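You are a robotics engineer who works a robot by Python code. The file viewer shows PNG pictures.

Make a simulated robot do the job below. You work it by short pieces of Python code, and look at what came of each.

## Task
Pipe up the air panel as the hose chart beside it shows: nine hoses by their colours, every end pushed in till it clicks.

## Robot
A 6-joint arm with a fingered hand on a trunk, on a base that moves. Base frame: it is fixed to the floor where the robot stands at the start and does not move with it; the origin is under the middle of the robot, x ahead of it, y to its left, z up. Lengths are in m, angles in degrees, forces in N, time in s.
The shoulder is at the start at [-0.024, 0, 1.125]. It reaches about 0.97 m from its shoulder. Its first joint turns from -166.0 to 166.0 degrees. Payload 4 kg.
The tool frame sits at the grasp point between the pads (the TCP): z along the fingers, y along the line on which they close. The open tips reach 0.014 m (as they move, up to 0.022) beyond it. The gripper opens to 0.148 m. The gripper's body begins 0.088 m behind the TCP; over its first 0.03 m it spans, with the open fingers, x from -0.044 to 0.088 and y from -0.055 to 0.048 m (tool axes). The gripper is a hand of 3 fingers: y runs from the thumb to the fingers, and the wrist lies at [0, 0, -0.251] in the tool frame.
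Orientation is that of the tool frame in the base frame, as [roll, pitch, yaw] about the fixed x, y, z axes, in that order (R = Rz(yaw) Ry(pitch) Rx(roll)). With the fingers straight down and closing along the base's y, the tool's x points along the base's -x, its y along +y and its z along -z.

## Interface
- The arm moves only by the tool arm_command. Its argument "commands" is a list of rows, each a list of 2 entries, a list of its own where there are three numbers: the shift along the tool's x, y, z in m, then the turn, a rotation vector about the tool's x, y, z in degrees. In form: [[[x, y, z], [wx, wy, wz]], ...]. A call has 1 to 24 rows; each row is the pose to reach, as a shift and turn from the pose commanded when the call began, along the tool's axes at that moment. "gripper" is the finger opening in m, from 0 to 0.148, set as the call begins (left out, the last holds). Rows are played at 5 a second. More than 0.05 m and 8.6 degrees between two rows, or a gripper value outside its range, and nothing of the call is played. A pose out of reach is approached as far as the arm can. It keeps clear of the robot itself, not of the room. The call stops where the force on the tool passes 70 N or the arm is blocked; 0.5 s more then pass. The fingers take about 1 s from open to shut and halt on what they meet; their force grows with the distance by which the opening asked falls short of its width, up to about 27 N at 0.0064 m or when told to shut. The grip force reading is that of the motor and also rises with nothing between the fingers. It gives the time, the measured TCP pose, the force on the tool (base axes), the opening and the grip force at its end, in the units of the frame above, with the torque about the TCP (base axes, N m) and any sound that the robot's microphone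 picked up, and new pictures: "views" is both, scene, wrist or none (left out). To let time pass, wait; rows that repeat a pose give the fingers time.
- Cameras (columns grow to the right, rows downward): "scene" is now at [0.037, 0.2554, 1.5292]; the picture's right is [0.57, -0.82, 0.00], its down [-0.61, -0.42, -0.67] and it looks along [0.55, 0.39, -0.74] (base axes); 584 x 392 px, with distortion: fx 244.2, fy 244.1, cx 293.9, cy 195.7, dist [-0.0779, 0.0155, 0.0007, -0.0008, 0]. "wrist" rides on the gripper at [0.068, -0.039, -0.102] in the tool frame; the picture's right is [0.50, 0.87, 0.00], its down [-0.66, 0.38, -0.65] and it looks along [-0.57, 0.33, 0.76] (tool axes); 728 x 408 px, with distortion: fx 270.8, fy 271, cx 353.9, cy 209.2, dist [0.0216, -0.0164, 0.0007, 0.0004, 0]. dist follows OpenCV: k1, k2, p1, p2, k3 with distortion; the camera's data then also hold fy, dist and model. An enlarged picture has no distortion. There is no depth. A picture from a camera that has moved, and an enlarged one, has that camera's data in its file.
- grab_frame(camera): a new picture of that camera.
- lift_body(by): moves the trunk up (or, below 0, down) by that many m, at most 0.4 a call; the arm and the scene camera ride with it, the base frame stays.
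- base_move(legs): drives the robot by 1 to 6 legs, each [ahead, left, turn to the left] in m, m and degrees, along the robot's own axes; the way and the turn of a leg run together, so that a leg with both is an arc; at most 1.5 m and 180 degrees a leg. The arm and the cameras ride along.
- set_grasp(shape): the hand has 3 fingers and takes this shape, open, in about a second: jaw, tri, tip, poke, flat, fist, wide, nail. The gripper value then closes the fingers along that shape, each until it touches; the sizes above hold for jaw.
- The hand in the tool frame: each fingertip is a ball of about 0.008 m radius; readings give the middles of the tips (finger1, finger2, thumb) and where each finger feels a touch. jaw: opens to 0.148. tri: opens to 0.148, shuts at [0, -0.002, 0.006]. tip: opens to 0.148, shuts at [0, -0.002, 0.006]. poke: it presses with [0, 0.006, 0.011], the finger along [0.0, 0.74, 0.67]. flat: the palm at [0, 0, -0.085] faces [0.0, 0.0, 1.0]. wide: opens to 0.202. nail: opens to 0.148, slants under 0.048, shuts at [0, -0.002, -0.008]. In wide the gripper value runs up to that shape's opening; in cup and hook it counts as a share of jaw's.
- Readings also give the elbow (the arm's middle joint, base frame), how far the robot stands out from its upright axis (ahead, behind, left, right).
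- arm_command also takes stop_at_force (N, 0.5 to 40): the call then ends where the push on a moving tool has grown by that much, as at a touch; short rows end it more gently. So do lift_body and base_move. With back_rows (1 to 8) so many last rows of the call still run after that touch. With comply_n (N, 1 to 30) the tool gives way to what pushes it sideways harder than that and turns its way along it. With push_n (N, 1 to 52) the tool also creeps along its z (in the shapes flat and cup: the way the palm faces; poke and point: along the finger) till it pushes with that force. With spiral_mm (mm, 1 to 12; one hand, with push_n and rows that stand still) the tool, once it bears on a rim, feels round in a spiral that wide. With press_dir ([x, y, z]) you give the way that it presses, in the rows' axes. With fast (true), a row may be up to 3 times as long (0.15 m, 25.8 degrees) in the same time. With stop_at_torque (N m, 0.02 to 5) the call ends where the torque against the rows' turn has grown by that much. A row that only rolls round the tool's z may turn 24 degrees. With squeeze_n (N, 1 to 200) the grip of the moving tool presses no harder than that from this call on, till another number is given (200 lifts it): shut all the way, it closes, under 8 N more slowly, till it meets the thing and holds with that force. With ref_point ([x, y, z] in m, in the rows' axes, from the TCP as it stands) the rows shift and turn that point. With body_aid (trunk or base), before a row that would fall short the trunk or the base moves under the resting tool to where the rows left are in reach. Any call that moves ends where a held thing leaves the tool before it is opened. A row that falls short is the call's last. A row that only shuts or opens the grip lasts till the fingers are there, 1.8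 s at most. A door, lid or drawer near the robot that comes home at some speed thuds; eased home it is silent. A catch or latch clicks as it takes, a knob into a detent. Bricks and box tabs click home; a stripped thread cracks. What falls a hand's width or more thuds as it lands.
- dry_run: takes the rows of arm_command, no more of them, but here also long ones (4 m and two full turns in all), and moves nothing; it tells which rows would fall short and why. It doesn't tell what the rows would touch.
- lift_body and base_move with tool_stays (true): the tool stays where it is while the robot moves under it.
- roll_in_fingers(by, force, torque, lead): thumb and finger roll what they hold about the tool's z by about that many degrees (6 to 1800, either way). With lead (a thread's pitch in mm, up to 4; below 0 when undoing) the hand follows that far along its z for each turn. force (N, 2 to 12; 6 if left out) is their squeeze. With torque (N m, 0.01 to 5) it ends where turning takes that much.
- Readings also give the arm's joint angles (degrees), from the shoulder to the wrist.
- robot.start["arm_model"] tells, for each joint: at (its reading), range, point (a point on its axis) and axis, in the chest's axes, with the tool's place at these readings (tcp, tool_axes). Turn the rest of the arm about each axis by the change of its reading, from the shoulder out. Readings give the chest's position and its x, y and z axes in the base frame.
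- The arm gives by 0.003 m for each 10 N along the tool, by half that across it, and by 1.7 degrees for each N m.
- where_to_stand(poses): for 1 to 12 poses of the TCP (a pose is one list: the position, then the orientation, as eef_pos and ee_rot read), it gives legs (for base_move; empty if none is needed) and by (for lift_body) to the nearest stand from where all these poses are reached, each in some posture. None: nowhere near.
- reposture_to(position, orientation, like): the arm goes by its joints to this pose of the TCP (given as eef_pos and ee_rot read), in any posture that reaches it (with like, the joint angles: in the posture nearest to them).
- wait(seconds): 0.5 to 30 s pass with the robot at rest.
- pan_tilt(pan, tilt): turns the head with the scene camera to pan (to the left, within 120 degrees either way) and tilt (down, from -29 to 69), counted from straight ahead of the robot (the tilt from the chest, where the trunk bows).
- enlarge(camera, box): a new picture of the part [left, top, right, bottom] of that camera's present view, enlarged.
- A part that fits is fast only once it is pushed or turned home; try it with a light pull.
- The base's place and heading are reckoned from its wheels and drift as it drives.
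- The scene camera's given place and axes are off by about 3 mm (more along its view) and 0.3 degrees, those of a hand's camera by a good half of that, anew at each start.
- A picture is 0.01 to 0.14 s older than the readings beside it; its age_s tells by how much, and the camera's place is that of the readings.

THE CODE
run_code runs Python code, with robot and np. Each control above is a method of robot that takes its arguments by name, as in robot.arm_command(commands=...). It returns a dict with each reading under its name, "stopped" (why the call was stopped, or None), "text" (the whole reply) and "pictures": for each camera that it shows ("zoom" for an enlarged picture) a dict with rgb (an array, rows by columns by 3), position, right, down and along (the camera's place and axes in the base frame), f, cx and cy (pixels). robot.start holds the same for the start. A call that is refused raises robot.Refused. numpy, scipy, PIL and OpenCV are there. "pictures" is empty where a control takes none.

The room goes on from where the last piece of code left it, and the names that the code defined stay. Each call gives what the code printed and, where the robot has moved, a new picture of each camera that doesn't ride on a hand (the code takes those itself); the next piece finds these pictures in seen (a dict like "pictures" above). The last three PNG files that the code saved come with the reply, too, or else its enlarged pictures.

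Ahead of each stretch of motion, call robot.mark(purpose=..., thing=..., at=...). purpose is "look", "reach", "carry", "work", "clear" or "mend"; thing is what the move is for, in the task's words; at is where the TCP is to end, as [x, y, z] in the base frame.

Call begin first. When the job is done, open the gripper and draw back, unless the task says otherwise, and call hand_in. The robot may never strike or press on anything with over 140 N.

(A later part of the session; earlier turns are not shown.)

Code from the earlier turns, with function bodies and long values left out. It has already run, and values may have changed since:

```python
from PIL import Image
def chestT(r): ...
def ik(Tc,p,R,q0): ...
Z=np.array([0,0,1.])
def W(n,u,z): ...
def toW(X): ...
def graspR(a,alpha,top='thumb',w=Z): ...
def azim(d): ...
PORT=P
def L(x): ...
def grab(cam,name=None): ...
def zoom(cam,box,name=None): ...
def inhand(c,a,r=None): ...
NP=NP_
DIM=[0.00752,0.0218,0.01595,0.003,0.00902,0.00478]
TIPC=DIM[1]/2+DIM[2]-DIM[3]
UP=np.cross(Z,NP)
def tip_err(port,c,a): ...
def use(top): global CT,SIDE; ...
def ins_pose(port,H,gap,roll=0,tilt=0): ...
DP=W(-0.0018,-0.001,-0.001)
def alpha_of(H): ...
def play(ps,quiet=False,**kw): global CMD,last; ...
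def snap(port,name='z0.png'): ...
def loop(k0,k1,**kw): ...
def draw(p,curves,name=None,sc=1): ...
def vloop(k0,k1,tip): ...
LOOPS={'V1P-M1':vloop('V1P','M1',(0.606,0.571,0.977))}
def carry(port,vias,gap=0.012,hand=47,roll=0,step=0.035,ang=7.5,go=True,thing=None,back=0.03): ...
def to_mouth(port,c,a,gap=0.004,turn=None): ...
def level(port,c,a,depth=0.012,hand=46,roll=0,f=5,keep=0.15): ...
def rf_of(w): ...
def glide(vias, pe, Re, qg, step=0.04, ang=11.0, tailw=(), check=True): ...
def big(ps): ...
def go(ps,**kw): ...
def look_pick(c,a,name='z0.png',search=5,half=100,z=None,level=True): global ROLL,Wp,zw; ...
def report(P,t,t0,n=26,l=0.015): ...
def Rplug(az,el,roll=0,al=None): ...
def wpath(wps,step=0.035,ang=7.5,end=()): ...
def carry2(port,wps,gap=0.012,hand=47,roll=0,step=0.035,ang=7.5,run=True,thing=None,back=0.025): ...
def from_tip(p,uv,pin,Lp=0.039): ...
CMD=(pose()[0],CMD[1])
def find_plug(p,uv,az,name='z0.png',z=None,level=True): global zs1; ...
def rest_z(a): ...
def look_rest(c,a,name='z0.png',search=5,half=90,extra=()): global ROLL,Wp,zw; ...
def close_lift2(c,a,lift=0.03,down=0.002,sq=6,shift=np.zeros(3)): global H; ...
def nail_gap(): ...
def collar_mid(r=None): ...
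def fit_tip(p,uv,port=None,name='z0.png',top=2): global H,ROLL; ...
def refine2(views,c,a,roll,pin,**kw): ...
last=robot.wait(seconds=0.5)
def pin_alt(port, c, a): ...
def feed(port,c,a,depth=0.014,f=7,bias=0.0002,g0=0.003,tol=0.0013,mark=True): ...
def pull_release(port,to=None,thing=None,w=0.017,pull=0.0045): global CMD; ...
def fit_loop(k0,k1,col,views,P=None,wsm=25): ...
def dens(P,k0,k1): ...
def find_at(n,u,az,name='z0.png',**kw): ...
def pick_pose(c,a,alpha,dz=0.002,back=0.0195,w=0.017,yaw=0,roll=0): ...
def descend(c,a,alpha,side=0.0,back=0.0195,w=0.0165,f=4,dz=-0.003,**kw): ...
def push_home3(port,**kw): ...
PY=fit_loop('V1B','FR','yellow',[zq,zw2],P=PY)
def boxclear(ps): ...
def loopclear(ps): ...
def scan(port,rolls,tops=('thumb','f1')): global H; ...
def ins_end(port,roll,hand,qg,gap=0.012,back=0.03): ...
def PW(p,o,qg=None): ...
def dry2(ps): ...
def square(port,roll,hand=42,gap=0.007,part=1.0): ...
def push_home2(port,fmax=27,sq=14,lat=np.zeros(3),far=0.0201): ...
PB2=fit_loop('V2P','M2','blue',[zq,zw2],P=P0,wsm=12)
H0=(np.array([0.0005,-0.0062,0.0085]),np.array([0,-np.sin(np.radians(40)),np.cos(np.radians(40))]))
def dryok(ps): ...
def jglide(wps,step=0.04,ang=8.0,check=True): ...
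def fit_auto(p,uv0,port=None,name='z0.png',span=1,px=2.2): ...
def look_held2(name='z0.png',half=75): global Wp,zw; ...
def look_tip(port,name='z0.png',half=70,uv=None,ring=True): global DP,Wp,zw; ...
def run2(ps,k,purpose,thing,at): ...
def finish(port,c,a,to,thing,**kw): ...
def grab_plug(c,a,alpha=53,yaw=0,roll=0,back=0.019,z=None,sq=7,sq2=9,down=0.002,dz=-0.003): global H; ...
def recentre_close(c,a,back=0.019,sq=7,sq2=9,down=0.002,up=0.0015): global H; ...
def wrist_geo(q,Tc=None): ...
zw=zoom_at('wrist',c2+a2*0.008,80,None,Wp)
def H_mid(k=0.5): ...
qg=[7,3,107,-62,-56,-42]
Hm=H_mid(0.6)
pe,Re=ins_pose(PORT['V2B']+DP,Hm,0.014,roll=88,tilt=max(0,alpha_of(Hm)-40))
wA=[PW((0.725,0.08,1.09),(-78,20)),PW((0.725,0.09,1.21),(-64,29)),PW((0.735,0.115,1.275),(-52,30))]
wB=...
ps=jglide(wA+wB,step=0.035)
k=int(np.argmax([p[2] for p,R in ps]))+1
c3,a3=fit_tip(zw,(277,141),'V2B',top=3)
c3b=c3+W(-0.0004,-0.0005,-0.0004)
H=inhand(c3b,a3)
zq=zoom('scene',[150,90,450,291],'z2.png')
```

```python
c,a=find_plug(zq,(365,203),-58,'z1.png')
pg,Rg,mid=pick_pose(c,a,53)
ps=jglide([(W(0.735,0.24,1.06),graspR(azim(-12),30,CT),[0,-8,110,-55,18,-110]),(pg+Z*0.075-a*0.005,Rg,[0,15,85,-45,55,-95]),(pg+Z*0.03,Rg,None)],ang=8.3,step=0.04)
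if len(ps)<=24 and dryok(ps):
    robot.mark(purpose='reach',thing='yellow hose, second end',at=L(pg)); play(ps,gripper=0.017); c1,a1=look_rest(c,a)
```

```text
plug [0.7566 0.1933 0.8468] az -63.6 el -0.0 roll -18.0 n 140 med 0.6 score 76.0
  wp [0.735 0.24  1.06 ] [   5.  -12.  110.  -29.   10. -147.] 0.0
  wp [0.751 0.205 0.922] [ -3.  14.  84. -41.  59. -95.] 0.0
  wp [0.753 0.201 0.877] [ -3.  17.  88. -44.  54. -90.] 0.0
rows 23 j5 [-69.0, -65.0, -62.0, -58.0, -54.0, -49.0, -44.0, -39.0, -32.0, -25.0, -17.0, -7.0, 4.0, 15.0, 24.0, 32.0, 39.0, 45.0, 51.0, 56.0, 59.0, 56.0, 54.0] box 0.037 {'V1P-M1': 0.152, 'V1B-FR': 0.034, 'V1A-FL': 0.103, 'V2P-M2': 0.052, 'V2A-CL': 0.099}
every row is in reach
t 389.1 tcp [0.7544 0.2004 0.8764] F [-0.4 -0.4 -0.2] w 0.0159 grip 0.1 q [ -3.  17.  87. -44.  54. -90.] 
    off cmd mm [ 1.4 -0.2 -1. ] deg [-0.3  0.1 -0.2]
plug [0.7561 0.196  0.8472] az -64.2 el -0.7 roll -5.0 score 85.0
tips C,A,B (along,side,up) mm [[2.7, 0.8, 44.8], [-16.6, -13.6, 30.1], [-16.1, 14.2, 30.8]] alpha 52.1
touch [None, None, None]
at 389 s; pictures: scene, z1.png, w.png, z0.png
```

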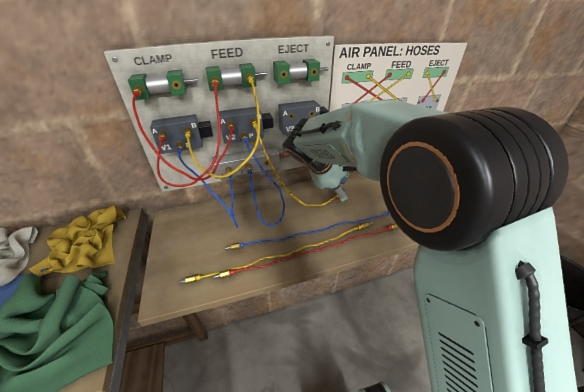

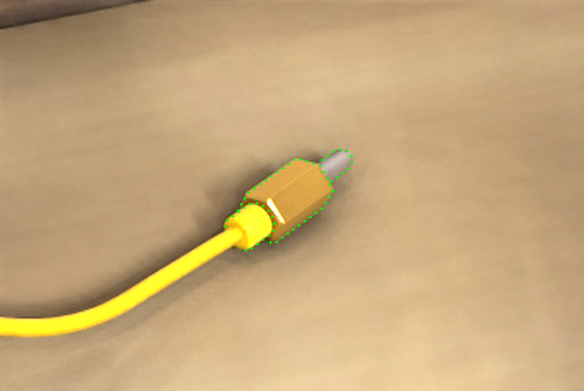

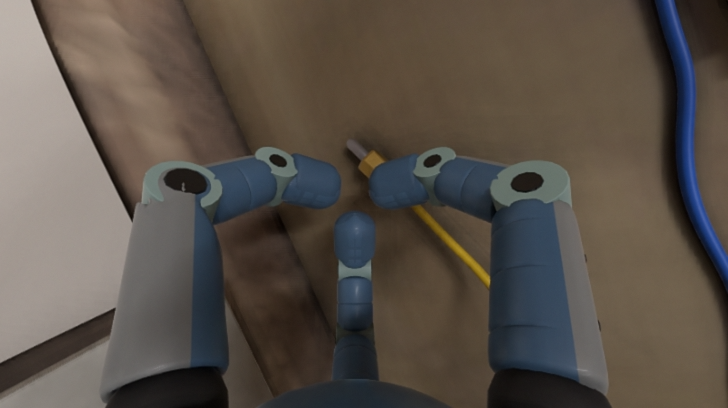

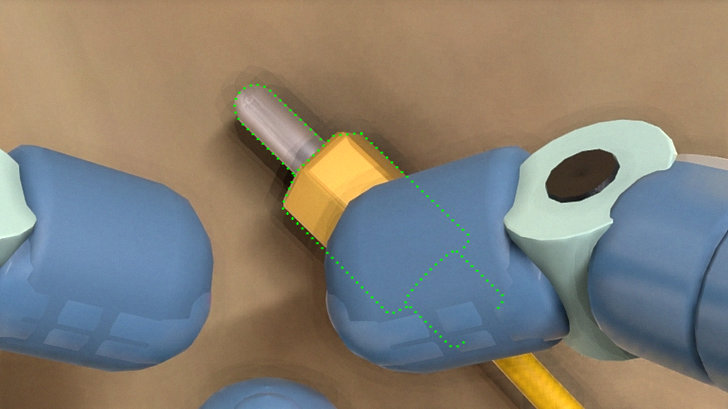

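```python
c2,a2,ok=grab_plug(c1,a1,alpha=52,back=0.0188)
```

```text
t 391.2 tcp [0.7531 0.2013 0.8477] F [ 0.9 -0.8  1.5] w 0.017 grip 0.0 q [ -3.  19.  89. -46.  52. -86.] | stopped in row 7: the force on the tool changed by as much a
    off cmd mm [ 1.1 -1.6  0. ] deg [0.1 0.3 0.1]
tips C,A,B (along,side,up) mm [[1.7, 0.1, 16.1], [-18.1, -14.8, 2.4], [-17.1, 13.5, 2.1]] alpha 52.2
touch [None, [-29.0, -33.8, -8.3], [-29.3, 31.6, -8.1]]
plug [0.7571 0.196  0.8472] az -65.2 el -0.0 roll 15.0 n 200 med 0.29 score 136.0
tips C,A,B (along,side,up) mm [[1.4, -0.8, 16.1], [-18.2, -16.0, 2.6], [-17.8, 12.4, 2.3]] alpha 52.9
touch [None, [-28.9, -35.1, -8.1], [-30.4, 30.2, -7.7]]
t 392.3 tcp [0.7524 0.2019 0.8485] F [-0.5  0.5  3.3] w 0.0099 grip 7.1 q [ -3.  19.  90. -46.  52. -86.] 
    off cmd mm [ 0.4 -1.1  2.8] deg [0.1 0.4 0.1]
tips C,A,B (along,side,up) mm [[-4.8, -2.2, 15.4], [-16.5, -14.2, 3.9], [-16.5, 9.2, 4.5]] alpha 52.9
touch [[-4.9, -2.9, 6.6], [-11.2, -8.8, -0.5], [-11.0, 4.1, -0.4]]
t 393.6 tcp [0.753  0.2011 0.8786] F [-0.9  0.2  0.5] w 0.0079 grip 6.5 q [ -3.  17.  88. -44.  55. -90.] 
    off cmd mm [ 1.  -1.8  0.9] deg [0.1 0.4 0.1]
[[0.0122, 0.0059, -0.0078], [-0.0112, 0.0052, -0.0079], [0.0006, -0.0112, -0.0098]] [[0.0072, 0.0041, -0.0023], [-0.0062, 0.0033, -0.0019], [0.0004, -0.0048, -0.0013]] 0.013429817571359633
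plug [0.7568 0.1943 0.8765] az -64.5 el -14.2 roll 4.0 n 135 med 0.33 score 92.0 pin along -12.2 off 1.0 
tips C,A,B (along,side,up) mm [[-8.7, -1.1, 15.0], [-17.8, -12.8, 0.4], [-17.6, 10.6, 1.0]] alpha 38.7
touch [[-6.1, -0.9, 4.7], [-12.4, -7.7, -1.6], [-11.7, 5.7, -1.2]]
at 394 s; pictures: scene, z1.png, w.png, z0.png
```

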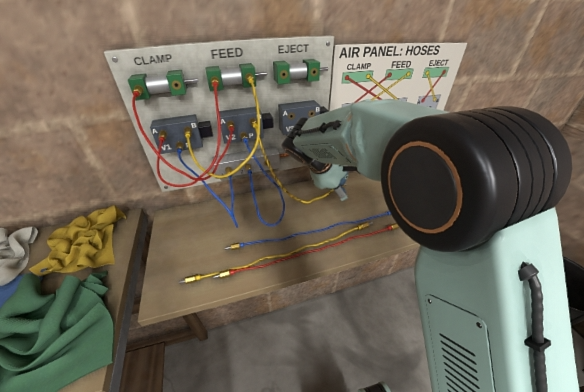

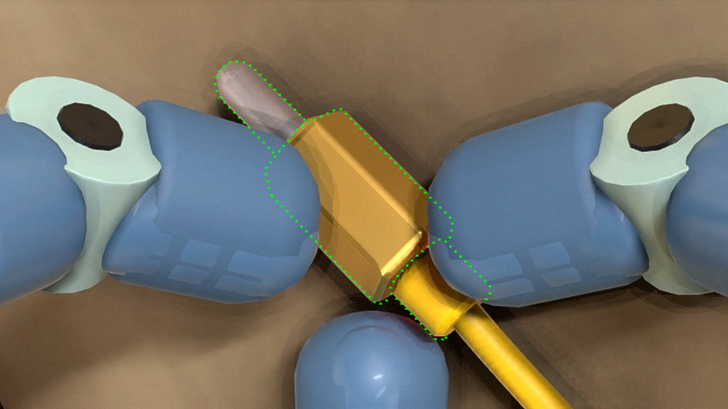

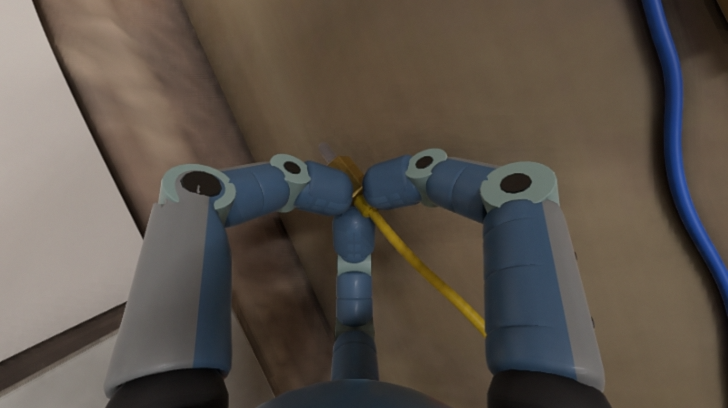

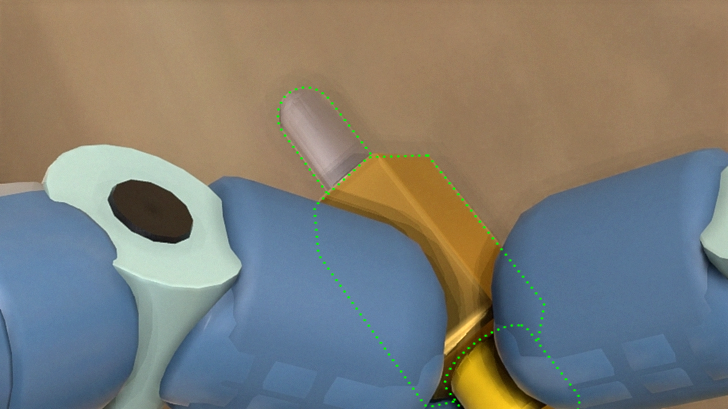

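```python
wps=[((0.68,0.235,0.96),(-55,-5)),((0.59,0.34,1.08),(-38,5)),((0.565,0.47,1.17),(-18,8)),((0.63,0.555,1.21),(-2,5,-5))]
ps=carry2('CR',wps,roll=-8,hand=45,step=0.036,run=False)
```

```text
q min [ -63.  -22.   58.  -70.   54. -140.] max [ -4.  14. 115. -46.  80. -84.] maxstep [6. 6. 8. 4. 4. 8.]
rows 21 clear (min,row,end) {'V1P-M1': (np.float64(0.11), 20, np.float64(0.11)), 'V1B-FR': (np.float64(0.026), 1, np.float64(0.084)), 'V1A-FL': (np.float64(0.024), 20, np.float64(0.024)), 'V2P-M2': (np.float64(0.048), 0, np.float64(0.147)), 'V2A-CL': (np.float64(0.01), 20, np.float64(0.01))} max n 0.775 min z 0.883
every row is in reach
fingertips at the last pose, as now bent (base frame): [[0.611, 0.698, 1.19], [0.607, 0.72, 1.188], [0.618, 0.713, 1.202]]
at 394 s; pictures: scene
```

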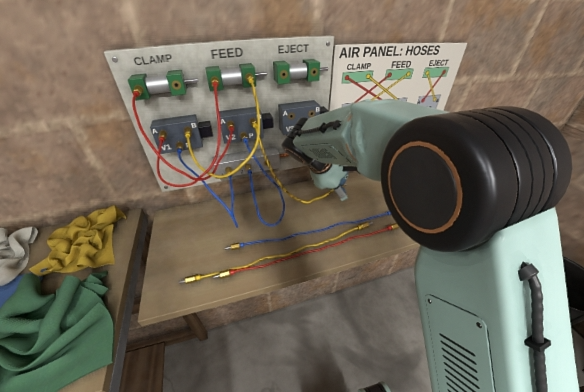

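```python
ps=carry2('CR',wps,roll=-8,hand=45,step=0.036,thing='yellow hose, second end, to CLAMP right'); print(last['fingertips'],last.get('touch'),nail_gap())
c3,a3=look_tip('CR'); pin_alt('CR',c3,a3);
```

```text
q min [ -63.  -22.   58.  -70.   54. -140.] max [ -4.  14. 115. -46.  80. -84.] maxstep [6. 6. 8. 4. 4. 8.]
rows 21 clear (min,row,end) {'V1P-M1': (np.float64(0.11), 20, np.float64(0.11)), 'V1B-FR': (np.float64(0.026), 1, np.float64(0.084)), 'V1A-FL': (np.float64(0.024), 20, np.float64(0.024)), 'V2P-M2': (np.float64(0.048), 0, np.float64(0.147)), 'V2A-CL': (np.float64(0.01), 20, np.float64(0.01))} max n 0.775 min z 0.883
t 398.5 tcp [0.7562 0.5625 1.1893] F [-0.3 -0.  -0.2] w 0.0069 grip 6.1 q [ -42.   10.   58.  -47.   66. -140.] 
    off cmd mm [ 1.  -2.7  1.8] deg [ 0.1 -0.1  0.1]
[[0.0109, 0.0067, -0.0078], [-0.01, 0.0061, -0.0083], [-0.0007, -0.011, -0.0085]] [[0.0069, 0.0042, -0.0018], [-0.0067, 0.004, -0.0042], [-0.0005, -0.0061, 0.0003]] 0.013811589336495638
panel offset mm [-0.8 -0.3 -1.2] [('CR', 72)] rms 0.05
plug [0.7651 0.5626 1.1873] az -2.9 el -6.2 roll 10.0 n 104 med 0.46 score 67.0 pin along -14.0 off 1.1 tip gap 0.0112 left -0.004 up -0.0006
tips C,A,B (along,side,up) mm [[-10.4, 0.1, 14.8], [-18.8, -12.0, -0.5], [-19.6, 8.9, 0.1]] alpha 32.2
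touch [[-5.5, -0.0, 6.0], [-12.5, -7.7, -1.6], [-14.9, 5.8, -0.2]]
by touch: scale 0.992 tip gap 0.0118 left -0.0044 up 0.0002
at 398 s; pictures: scene, w.png, z0.png
```

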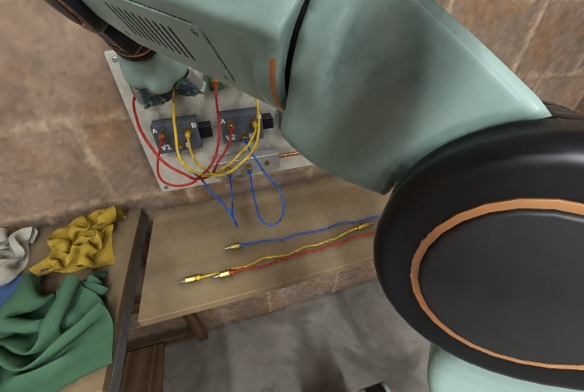

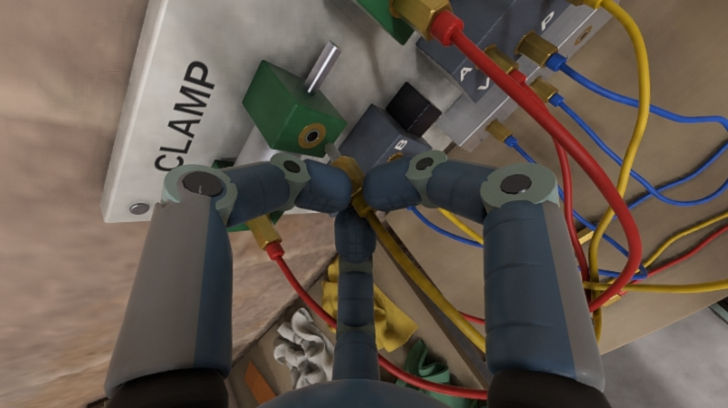

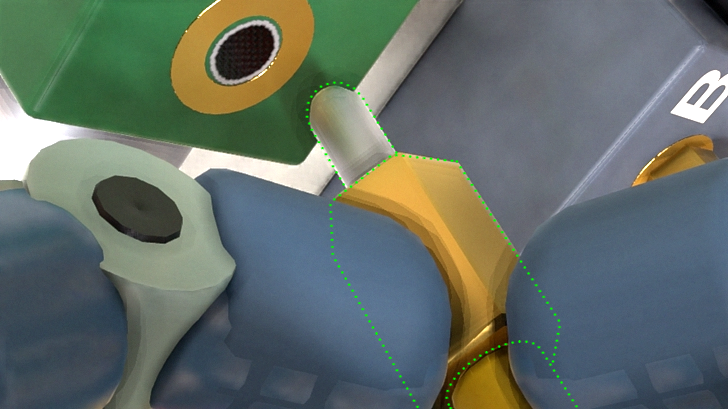

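```python
def finish(port,c,a,to,thing,**kw):
    c,a=feed(port,c,a,**kw); d=(c+a*TIPC-(PORT[port]+DP))@NP+DIM[3]
    if d<0.0072: print('shallow',d); snap(port,'z0.png'); return False
    if not push_home3(port,far=0.023): print('no snap'); return False
    pull_release(port,to=to,thing=thing); return True
c3b=c3+W(-0.0003,-0.0002,0.0003); H=inhand(c3b,a3)
ok=finish('CR',c3b,a3,W(0.715,0.55,1.26),'yellow hose end in CLAMP right')
Sp=grab('scene'); Wp=grab('wrist','w.png')
```

```text
tip gap 0.0029 left 0.0017 up -0.0026
tip gap 0.0031 left -0.0004 up 0.0016
t 401.8 tcp [0.7737 0.5665 1.1902] F [-0.9  0.4 -0.7] w 0.0089 grip 8.7 q [ -41.   13.   52.  -45.   66. -143.] | stopped in row 7: the force on the tool changed by as much a
    off cmd mm [ 0.2 -1.3  1.5] deg [ 0.1 -0.1  0.1]
tip gap -0.006 left -0.0001 up 0.0006
[[0.0109, 0.0068, -0.0083], [-0.0103, 0.0067, -0.0092], [0.0002, -0.0097, -0.0094]] [[0.0062, 0.0054, -0.0041], [-0.006, 0.004, -0.0032], [-0.0016, -0.0048, -0.0017]]
shallow 0.006014410825978718
at 402 s; pictures: scene, z0.png, w.png
```

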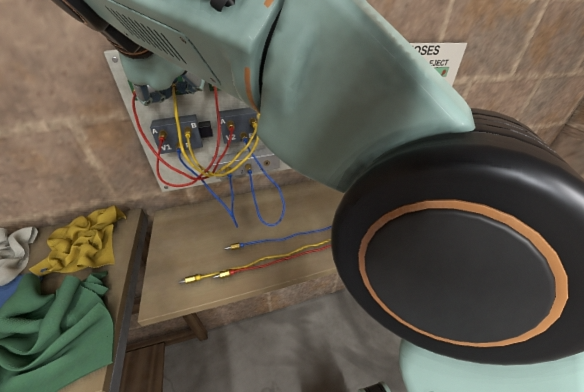

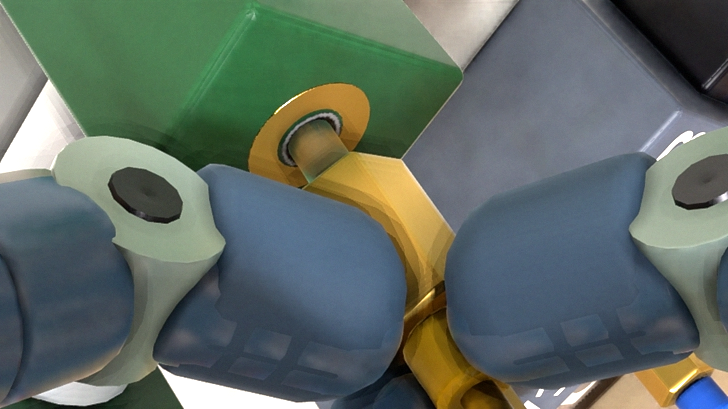

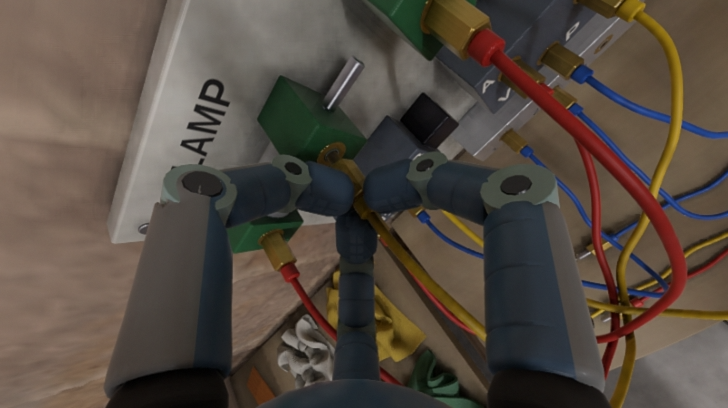

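```python
e=collar_mid()-(PORT['CR']+DP); lat=-(e-NP*(e@NP)); print(toW(-lat)); lat=lat*min(1,0.0035/np.linalg.norm(lat))*0.8
ok=push_home2('CR',lat=lat,far=0.026); print(ok)
if ok: pull_release('CR',to=W(0.715,0.55,1.26),thing='yellow hose end in CLAMP right')
Wp=grab('wrist','w.png')
```

```text
[0.     0.0008 0.0049]
t 404.4 tcp [0.7861 0.5663 1.1872] F [-11.9   0.9  -1.1] w 0.0096 grip 14.2 q [ -40.   16.   48.  -44.   67. -145.] | stopped in row 9: the force on the tool changed by as much a
   !! heard: snap
    off cmd mm [-0.  -0.9  1.2] deg [ 0.2  0.4 -0.1]
touch vs port [[-0.0225, -0.006, -0.0003], [-0.0233, 0.0067, -0.0014], [-0.0206, 0.0037, 0.0053]] [[0.0113, 0.0089, -0.0081], [-0.0107, 0.0091, -0.0088], [0.0002, -0.0068, -0.0123]]
True
t 405.4 tcp [0.7831 0.5653 1.1862] F [3.5 4.  1.4] w 0.008 grip 13.8 q [ -40.   14.   51.  -44.   66. -144.] 
    off cmd mm [ 6.9 -2.   0.2] deg [0.1 0.2 0.1]
pull N 3.5 touch [[-0.0233, -0.0069, -0.0003], [-0.0238, 0.0064, -0.0016], [-0.0213, 0.0005, 0.006]]
t 407.3 tcp [0.7207 0.5481 1.2622] F [ 0.  -0.3 -0.5] w 0.021 grip 0.0 q [ -46.    9.   46.  -46.   77. -148.] 
    off cmd mm [ 5.7 -1.9  2.2] deg [0.2 0.3 0. ]
at 407 s; pictures: scene, z0.png, z1.png, w.png
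```

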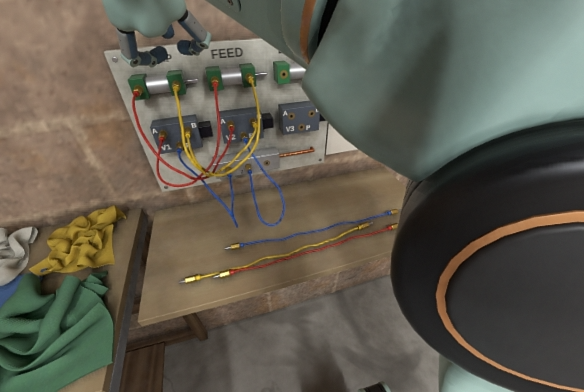

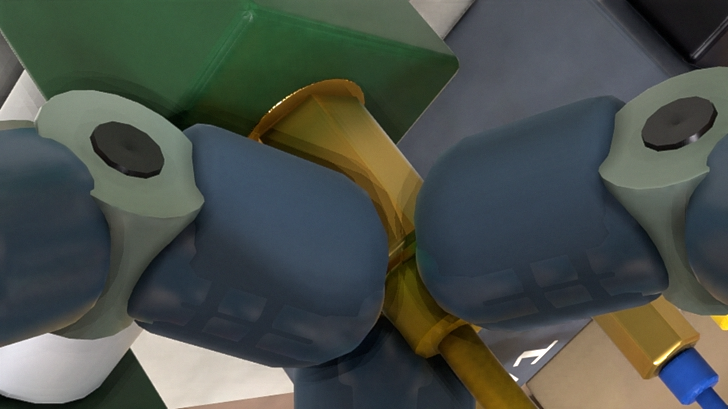

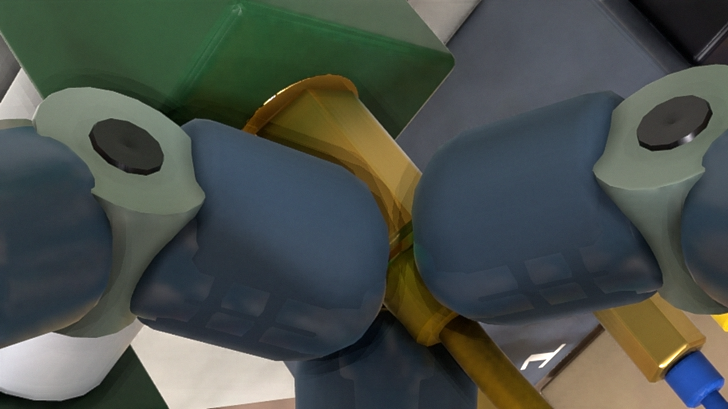

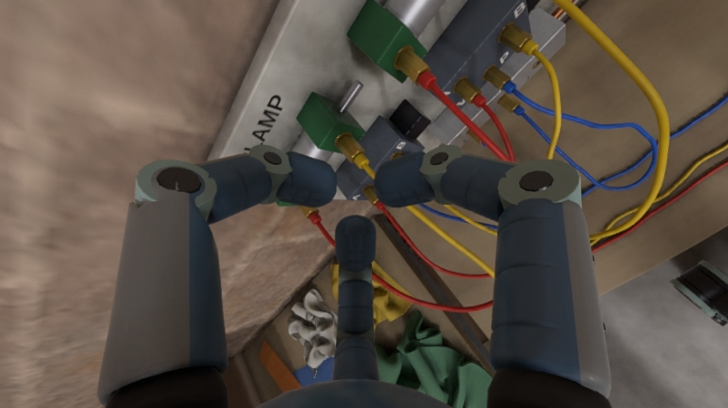

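```python
Sp=grab('scene'); zq=zoom('scene',[110,60,350,235]); zw2=zoom('wrist',[380,0,728,330]); zw2['cam']='w'
PB2=fit_loop('V2P','M2','blue',[zq,zw2],P=PB2,wsm=20); LOOPS['V2P-M2']=dens(PB2,'V2P','M2')
PY2=fit_loop('V2B','CR','yellow',[zq,zw2],wsm=30); LOOPS['V2B-CR']=dens(PY2,'V2B','CR'); print(PB2[::3].round(3),PY2[::3].round(3))
cv=[(PY2,(255,0,0)),(PB2,(0,255,0)),(PY,(255,0,255))]; draw(zq,cv,'z0.png'); draw(zw2,cv,'z1.png')
def scan(port,rolls):
    for roll in rolls:
        ps=[ins_pose(PORT[port],H0,g,roll=roll) for g in (0.03,0.015,0,-0.017)]; ps+=[(ps[1][0]-UP*d,ps[1][1]) for d in (0.02,0.04,0.06)]
        q,e=ik(chestT(last),*ps[3],np.array([10,0,105,-150+roll,-45,-30])); lc=loopclear(ps)
        print(port,roll,'box',boxclear(ps),{k:v for k,v in lc.items() if v<0.03},q.round(),round(e,3))
scan('M3',(45,60,75,90)); scan('V3P',(30,45,60))
LOOPS['V3P-M3']=dens(loop('V3P','M3',Lg=0.12),'V3P','M3'); scan('V3A',(20,30,45,75,90)); scan('ER',(25,40,55)); scan('EL',(25,40,55)); del LOOPS['V3P-M3']
zoom('scene',[330,190,420,250],'z2.png');
```

```text
[[0.772 0.449 1.058]
 [0.736 0.439 1.034]
 [0.703 0.422 1.009]
 [0.675 0.4   0.983]
 [0.648 0.398 0.947]
 [0.634 0.426 0.917]
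 [0.658 0.454 0.935]
 [0.699 0.455 0.954]
 [0.743 0.451 0.963]] [[0.772 0.423 1.09 ]
 [0.73  0.44  1.083]
 [0.689 0.458 1.075]
 [0.647 0.476 1.074]
 [0.624 0.512 1.083]
 [0.636 0.55  1.102]
 [0.669 0.564 1.128]
 [0.706 0.564 1.154]
 [0.745 0.564 1.176]]
M3 45 box 0.004 {'V2P-M2': -0.009} [  4.   3. 108. -85. -31. -60.] 0.0
M3 60 box 0.001 {'V2P-M2': -0.009} [  7.   6. 110. -73. -43. -62.] 0.0
M3 75 box 0.002 {'V2P-M2': -0.003} [  9.   9. 112. -64. -56. -60.] 0.0
M3 90 box 0.003 {'V2P-M2': 0.007} [ 10.  14. 114. -55. -67. -57.] 0.0
V3P 30 box -0.0 {} [  14.   -2.   95. -122.  -37.  -34.] 0.0
V3P 45 box -0.0 {} [  18.    1.   96. -104.  -46.  -39.] 0.0
V3P 60 box -0.0 {} [ 21.   3.  99. -91. -54. -41.] 0.0
V3A 20 box 0.008 {'V3P-M3': 0.006} [   6.   -4.   90. -147.  -34.  -15.] 0.0
V3A 30 box 0.007 {'V3P-M3': 0.001} [  10.   -3.   91. -130.  -37.  -24.] 0.0
V3A 45 box 0.005 {'V3P-M3': -0.006} [  15.   -1.   94. -110.  -44.  -31.] 0.0
V3A 75 box -0.0 {'V3P-M3': -0.011} [ 20.   3. 100. -81. -59. -36.] 0.0
V3A 90 box -0.0 {'V3P-M3': -0.01} [ 20.   6. 104. -69. -67. -35.] 0.0
ER 25 box 0.007 {} [  17.   -0.   71. -140.  -54.  -15.] 0.0
ER 40 box 0.006 {} [  22.    1.   74. -123.  -57.  -17.] 0.0
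ER 55 box 0.008 {} [  26.    2.   78. -108.  -61.  -18.] 0.0
EL 25 box 0.006 {} [   6.   -3.   73. -151.  -47.   -3.] 0.0
EL 40 box 0.006 {} [  12.   -2.   77. -130.  -49.   -9.] 0.0
EL 55 box 0.007 {} [  16.   -2.   82. -112.  -52.  -14.] 0.0
at 407 s; pictures: z0.png, z1.png, z2.png
```

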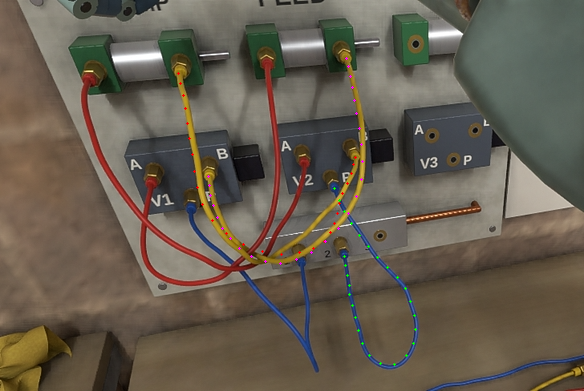

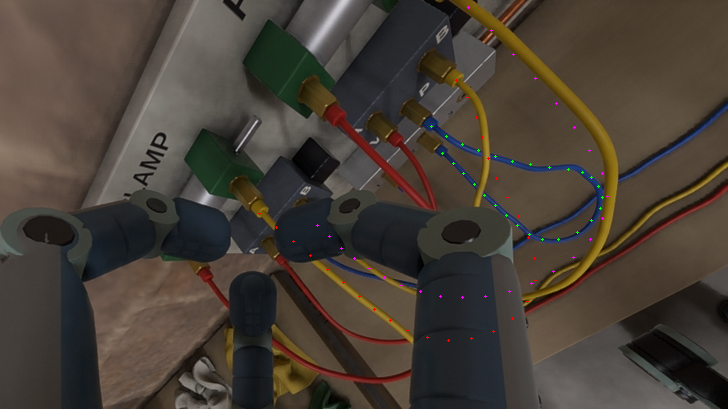

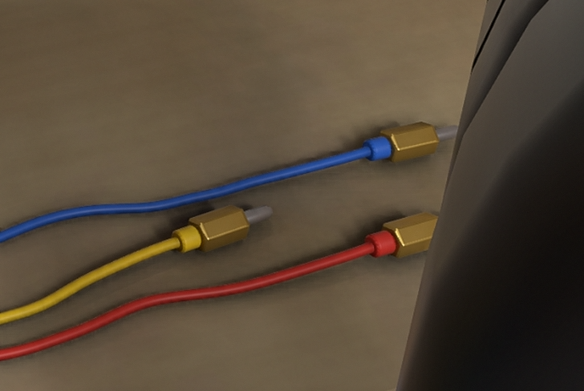

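```python
cr_,ar_=find_at(0.591,0.112,-90,'z2.png'); c,a=find_at(0.638,0.079,-90,'z1.png')
pg,Rg,mid=pick_pose(c,a,54,yaw=-12)
ps=glide([((0.70,0.40,1.28),0.15),((0.67,0.18,1.17),0.55),((0.645,0.085,0.95),0.97)],pg+Z*0.03,Rg,[10,20,90,-41,70,-70],ang=7.5,step=0.045)
robot.mark(purpose='reach',thing='blue hose, first end',at=L(pg)); go(ps,gripper=0.017); c1,a1=look_pick(c,a)
```

```text
plug [0.591  0.1144 0.8468] az -88.5 el -0.0 roll 41.0 n 109 med 0.45 score 64.0
plug [0.6388 0.0831 0.8468] az -91.8 el 0.0 roll 3.0 n 153 med 0.3 score 109.0
q end [  9.  15.  89. -36.  69. -70.] 0.0
q min [ -44.   -4.   47.  -46.   69. -149.] max [ 10.  15.  89. -30.  81. -70.] maxstep [7. 3. 4. 3. 4. 8.]
rows 18 clear (min,row,end) {'V1P-M1': (np.float64(0.199), 0, np.float64(0.24)), 'V1B-FR': (np.float64(0.1), 3, np.float64(0.145)), 'V1A-FL': (np.float64(0.088), 0, np.float64(0.212)), 'V2P-M2': (np.float64(0.142), 17, np.float64(0.142)), 'V2A-CL': (np.float64(0.104), 0, np.float64(0.199)), 'V2B-CR': (np.float64(0.087), 0, np.float64(0.153))} max n 0.738 min z 0.87
t 411.6 tcp [0.6346 0.0927 0.8767] F [0.1 0.1 0.3] w 0.0167 grip 0.0 q [  9.  15.  90. -36.  69. -70.] 
    off cmd mm [-3.1  1.4 -0.5] deg [ 0.2  0.2 -0.2]
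plug [0.6381 0.0838 0.8468] az -91.3 el -0.0 roll 51.0 n 145 med 0.33 score 99.0
tips C,A,B (along,side,up) mm [[-1.0, -4.3, 46.0], [-22.5, -14.1, 32.1], [-16.9, 14.0, 31.3]] alpha 55.2
touch [None, None, None]
at 412 s; pictures: scene, z1.png, w.png, z0.png
```

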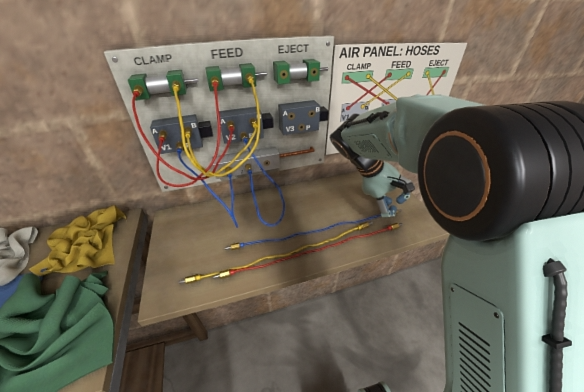

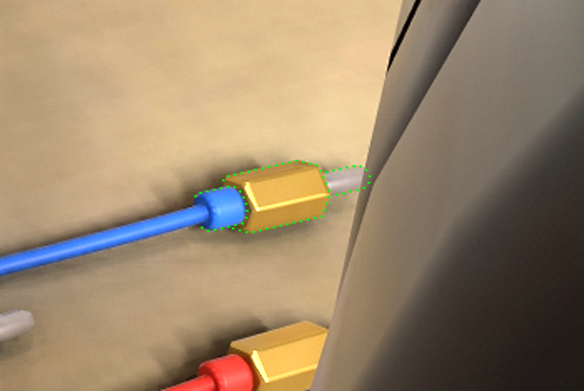

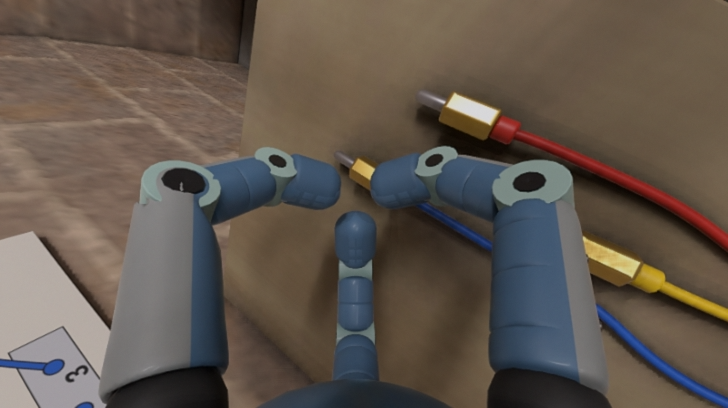

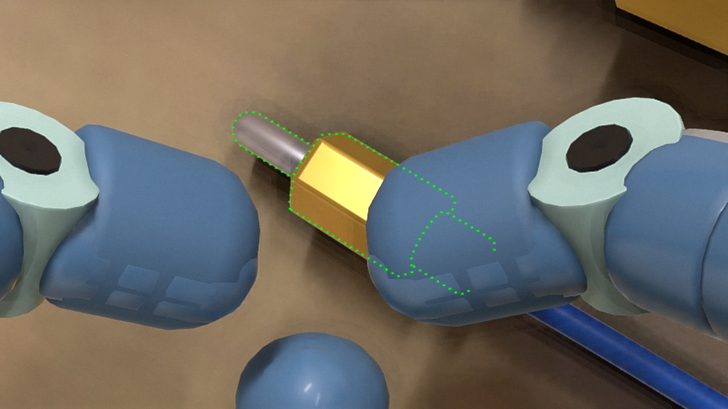

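```python
c2,a2,ok=grab_plug(c1,a1,alpha=53,yaw=-10,back=0.019)
```

```text
t 413.6 tcp [0.6376 0.0908 0.8489] F [0.4 0.6 1.2] w 0.0168 grip 0.0 q [  9.  17.  93. -39.  64. -68.] | stopped in row 7: the force on the tool changed by as much a
    off cmd mm [-1.4 -0.1  0. ] deg [ 0.2 -0.   0.1]
tips C,A,B (along,side,up) mm [[0.7, -1.9, 18.2], [-20.7, -13.6, 4.2], [-15.8, 15.7, 3.4]] alpha 53.8
touch [None, [-34.8, -28.9, -6.6], [-24.5, 35.3, -7.2]]
plug [0.6388 0.0842 0.8468] az -93.1 el 0.0 roll 14.0 n 162 med 0.38 score 103.0
tips C,A,B (along,side,up) mm [[1.2, -2.6, 18.2], [-19.9, -15.0, 4.2], [-15.9, 14.5, 3.5]] alpha 53.7
touch [None, [-33.5, -30.6, -6.7], [-25.3, 33.9, -7.0]]
t 414.7 tcp [0.6367 0.0904 0.8478] F [0.8 1.4 3.6] w 0.01 grip 6.5 q [  9.  17.  93. -39.  64. -68.] 
    off cmd mm [-2.3 -0.4  0.9] deg [ 0.2 -0.1  0.1]
tips C,A,B (along,side,up) mm [[-2.6, -3.8, 15.1], [-17.1, -12.8, 4.3], [-14.5, 11.0, 3.4]] alpha 53.6
touch [[-2.2, -3.5, 7.2], [-11.7, -9.0, 0.3], [-10.1, 5.5, -1.4]]
t 415.9 tcp [0.6392 0.0922 0.8782] F [ 0.4 -0.2  0.1] w 0.0091 grip 9.4 q [  9.  15.  91. -38.  68. -71.] 
    off cmd mm [ 0.2  1.4 -0.7] deg [ 0.2 -0.   0.1]
[[0.0119, 0.0056, -0.0076], [-0.0112, 0.0059, -0.0077], [0.0002, -0.0096, -0.0096]] [[0.0077, 0.0031, -0.0022], [-0.007, 0.0036, -0.0012], [0.0011, -0.005, -0.0024]] 0.014742455697745882
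plug [0.6406 0.0838 0.8746] az -97.0 el -15.6 roll 2.0 n 119 med 0.47 score 74.0 pin along -12.5 off 2.7 
tips C,A,B (along,side,up) mm [[-10.7, -2.5, 14.7], [-19.2, -13.6, 1.4], [-17.8, 9.5, 1.4]] alpha 37.8
touch [[-7.8, -3.6, 6.7], [-13.1, -9.8, 0.1], [-11.6, 4.9, -0.8]]
at 416 s; pictures: scene, z1.png, w.png, z0.png
```

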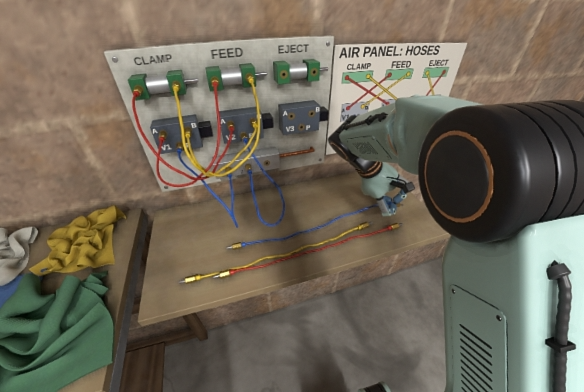

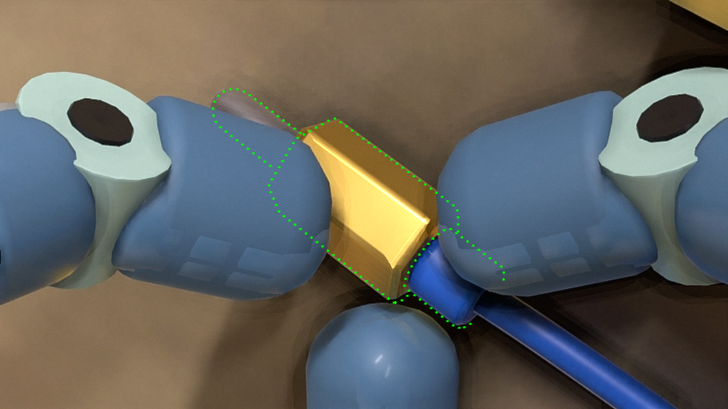

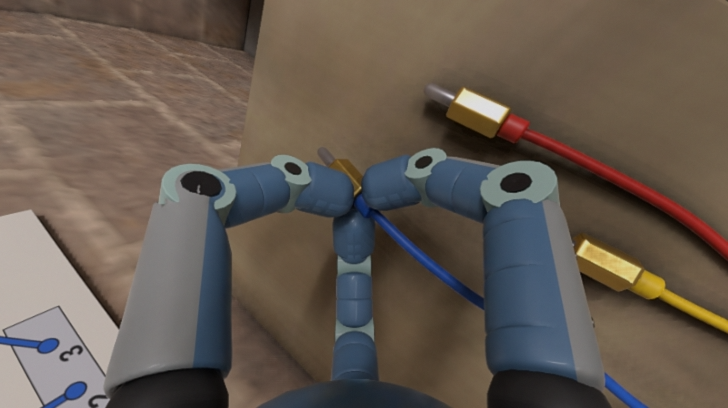

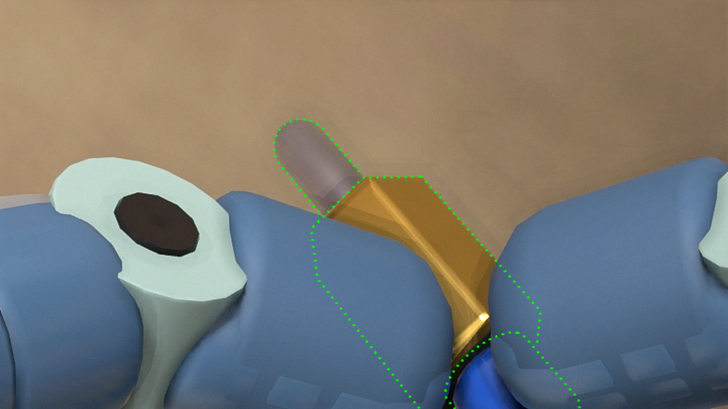

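```python
qg=[9,9,112,-64,-56,-60]; Hm=H_mid(0.8); pe,Re=ins_pose(PORT['M3']+DP,Hm,0.013,roll=78,tilt=max(0,alpha_of(Hm)-40))
wA=[PW((0.675,0.075,1.03),(-85,10)),PW((0.71,0.06,1.20),(-68,27)),PW((0.735,0.07,1.275),(-55,30))]
wB=[PW((0.735,0.125,1.20),(-38,22)),(pe-UP*0.085+Z*0.045-NP*0.02,Re,[20,5,115,-70,-65,-55]),(pe-UP*0.015+Z*0.004-NP*0.01,Re,qg),(pe,Re,qg)]
ps=jglide(wA+wB,step=0.036); k=int(np.argmax([p[2] for p,R in ps]))+1; print(k,len(ps))
if len(ps)-k<=24 and run2(ps,k,'carry','blue hose, first end, to manifold port 3',pe+NP*0.03):
    c3,a3=look_tip('M3'); pin_alt('M3',c3,a3); Sp=grab('scene'); zoom('scene',[150,90,450,291],'z1.png');
```

```text
wp [0.675 0.075 1.03 ] [  2.   9.  88. -65.  74. -75.] 0.0
  wp [0.71 0.06 1.2 ] [  4.   1.  83. -81.  63. -87.] 0.0
  wp [0.735 0.07  1.275] [  7.  -3.  78. -77.  49. -99.] 0.0
  wp [0.735 0.125 1.2  ] [   8.  -10.   94.  -69.   31. -103.] 0.0
  wp [0.732 0.312 1.013] [ 23.   2. 116. -73. -64. -48.] 0.0
  wp [0.743 0.382 0.972] [ 12.   4. 120. -62. -57. -59.] 0.0
  wp [0.753 0.397 0.968] [ 10.   6. 119. -59. -56. -61.] 0.0
rows 31 j5 [69.0, 72.0, 73.0, 74.0, 74.0, 73.0, 71.0, 69.0, 66.0, 62.0, 57.0, 50.0, 42.0, 36.0, 29.0, 19.0, 8.0, -2.0, -11.0, -19.0, -27.0, -35.0, -42.0, -48.0, -54.0, -59.0, -63.0, -63.0, -60.0, -57.0, -56.0] box 0.032 {'V1P-M1': 0.083, 'V1B-FR': 0.075, 'V1A-FL': 0.129, 'V2P-M2': 0.006, 'V2A-CL': 0.093, 'V2B-CR': 0.06}
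12 31
every row is in reach
t 418.9 tcp [0.7312 0.0677 1.2723] F [ 0.4 -0.6  0.2] w 0.0076 grip 8.8 q [  7.  -3.  78. -77.  50. -98.] 
    off cmd mm [-3.7 -1.6 -2.4] deg [-0.1  0.  -0. ]
t 423.2 tcp [0.7533 0.3983 0.9682] F [-0.1  0.5 -0.1] w 0.0038 grip 9.5 q [  9.   6. 119. -59. -55. -60.] 
    off cmd mm [ 0.4  1.3 -0.2] deg [ 0.2  0.2 -0. ]
[[0.0112, 0.0039, -0.009], [-0.0099, 0.0049, -0.0074], [0.0001, -0.0072, -0.009]] [[0.0053, 0.0031, -0.0052], [-0.0041, 0.0031, -0.0038], [0.0008, -0.0018, -0.0041]] 0.009503683496413378
panel offset mm [-1.   0.7  1.3] [('M3', 72)] rms 0.02
plug [0.7662 0.4004 0.9695] az 11.1 el 0.8 roll 41.0 n 80 med 0.42 score 51.0 pin along -18.9 off 0.9 tip gap 0.009 left 0.0056 up -0.003
tips C,A,B (along,side,up) mm [[-17.9, -0.9, 9.9], [-24.0, -11.0, -0.4], [-20.7, 9.9, -1.2]] alpha 27.1
touch [[-16.0, -1.6, 2.9], [-19.6, -5.5, -1.2], [-17.3, 3.7, -1.5]]
by touch: scale 0.99 tip gap 0.0099 left 0.0045 up -0.0035
at 423 s; pictures: scene, w.png, z0.png, z1.png
```

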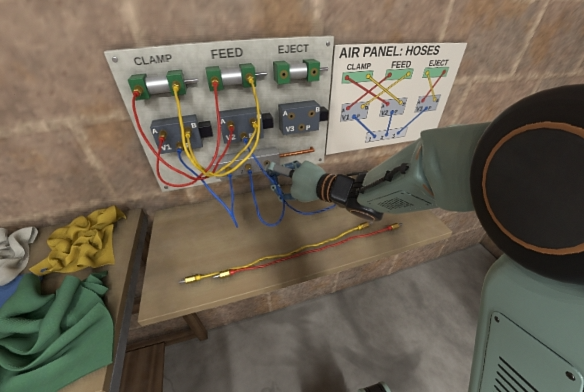

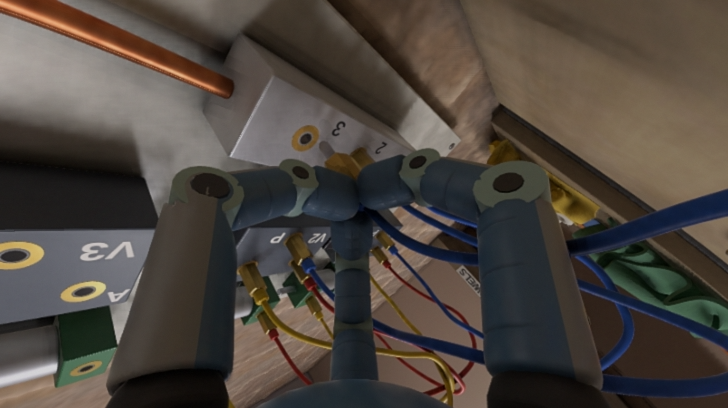

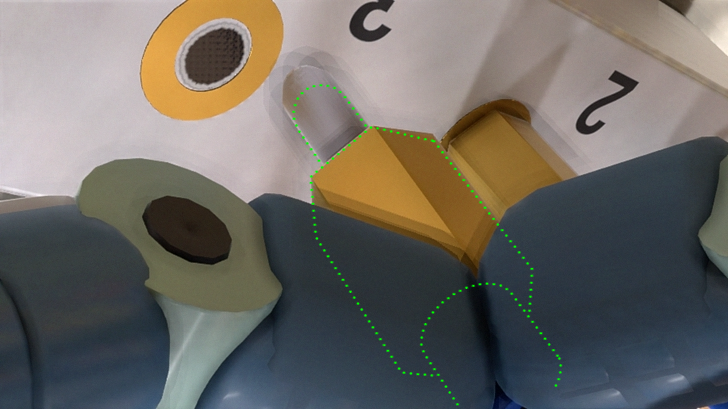

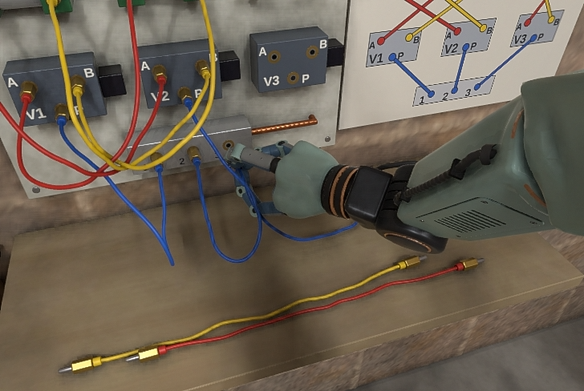

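```python
c3,a3=fit_tip(zw,(309,90),'M3',top=4); pin_alt('M3',c3,a3);
```

```text
plug [0.7648 0.3992 0.9691] az 6.5 el -1.7 roll 43.0 n 82 med 0.45 score 50.0 pin along -17.2 off 1.5 tip gap 0.01 left 0.0024 up -0.0045
plug [0.764  0.3984 0.9688] az 4.0 el -3.2 roll 45.0 n 81 med 0.48 score 49.0 pin along -16.3 off 1.6 tip gap 0.0108 left 0.0006 up -0.0053
plug [0.764  0.3984 0.9688] az 4.0 el -3.2 roll 45.0 n 81 med 0.47 score 49.0 pin along -16.3 off 1.6 tip gap 0.0108 left 0.0006 up -0.0053
plug [0.7649 0.3993 0.9691] az 6.6 el -1.7 roll 42.0 n 80 med 0.48 score 49.0 pin along -17.4 off 1.5 tip gap 0.0099 left 0.0026 up -0.0044
tips C,A,B (along,side,up) mm [[-15.5, -1.2, 10.1], [-21.7, -11.8, 0.4], [-19.7, 9.2, -1.0]] alpha 30.5
touch [[-14.1, -1.8, 3.0], [-17.8, -6.1, -0.7], [-16.0, 3.2, -1.3]]
by touch: scale 0.988 tip gap 0.0112 left 0.0011 up -0.005
at 423 s; pictures: z0.png
```

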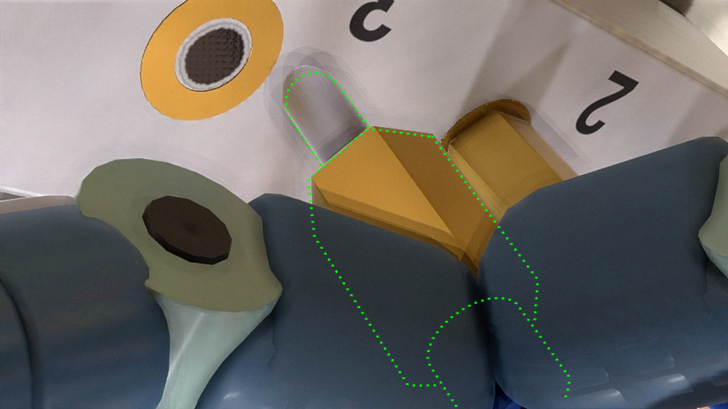

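```python
a3=azim(4.0)*np.cos(np.radians(3.2))-Z*np.sin(np.radians(3.2)); c3=W(0.7638,0.3982,0.9688); H=inhand(c3,a3); e=tip_err('M3',c3,a3)
p_,R_=CMD; d=-(e+NP*(0.004+DIM[3]))
robot.mark(purpose='work',thing='blue hose end into manifold port 3',at=L(p_+d+NP*0.02))
lat=d-NP*(d@NP); play([(p_+lat*0.8+NP*(d@NP)*0.4,R_),(p_+d,R_)]); print(last['fingertips'],last.get('touch'))
c4,a4=look_tip('M3',half=61); pin_alt('M3',c4,a4); Image.fromarray(np.clip((zw['rgb'].astype(float)-zw['rgb'][60:160,200:400].mean())*4+128,0,255).astype('uint8')).save('z1.png')
```

```text
tip gap 0.0109 left 0.0004 up -0.0054
t 424.1 tcp [0.7582 0.3968 0.9727] F [-0.9  0.3  0.3] w 0.0031 grip 9.0 q [  9.   6. 118. -60. -55. -59.] 
    off cmd mm [-1.6  0.2 -1.1] deg [0.1 0.2 0.1]
[[0.0112, 0.0039, -0.009], [-0.0098, 0.0034, -0.0062], [0.0003, -0.006, -0.0108]] [[0.0053, 0.0034, -0.004], [-0.0041, 0.0045, -0.0042], [0.0007, -0.0018, -0.0039]]
panel offset mm [-0.9  0.9  0.3] [('M3', 66)] rms 0.02
plug [0.7681 0.3975 0.9731] az 1.2 el -1.3 roll 45.0 n 99 med 0.34 score 67.0 pin along -15.8 off 1.5 tip gap 0.0066 left -0.0015 up 0.0008
tips C,A,B (along,side,up) mm [[-15.2, -0.9, 11.6], [-20.0, -11.5, 2.4], [-16.5, 9.3, 1.3]] alpha 35.9
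touch [[-12.1, -1.4, 4.1], [-15.4, -5.8, -0.1], [-15.8, 3.6, -0.8]]
by touch: scale 0.988 tip gap 0.0077 left -0.0028 up 0.0003
at 424 s; pictures: scene, w.png, z0.png, z1.png
```

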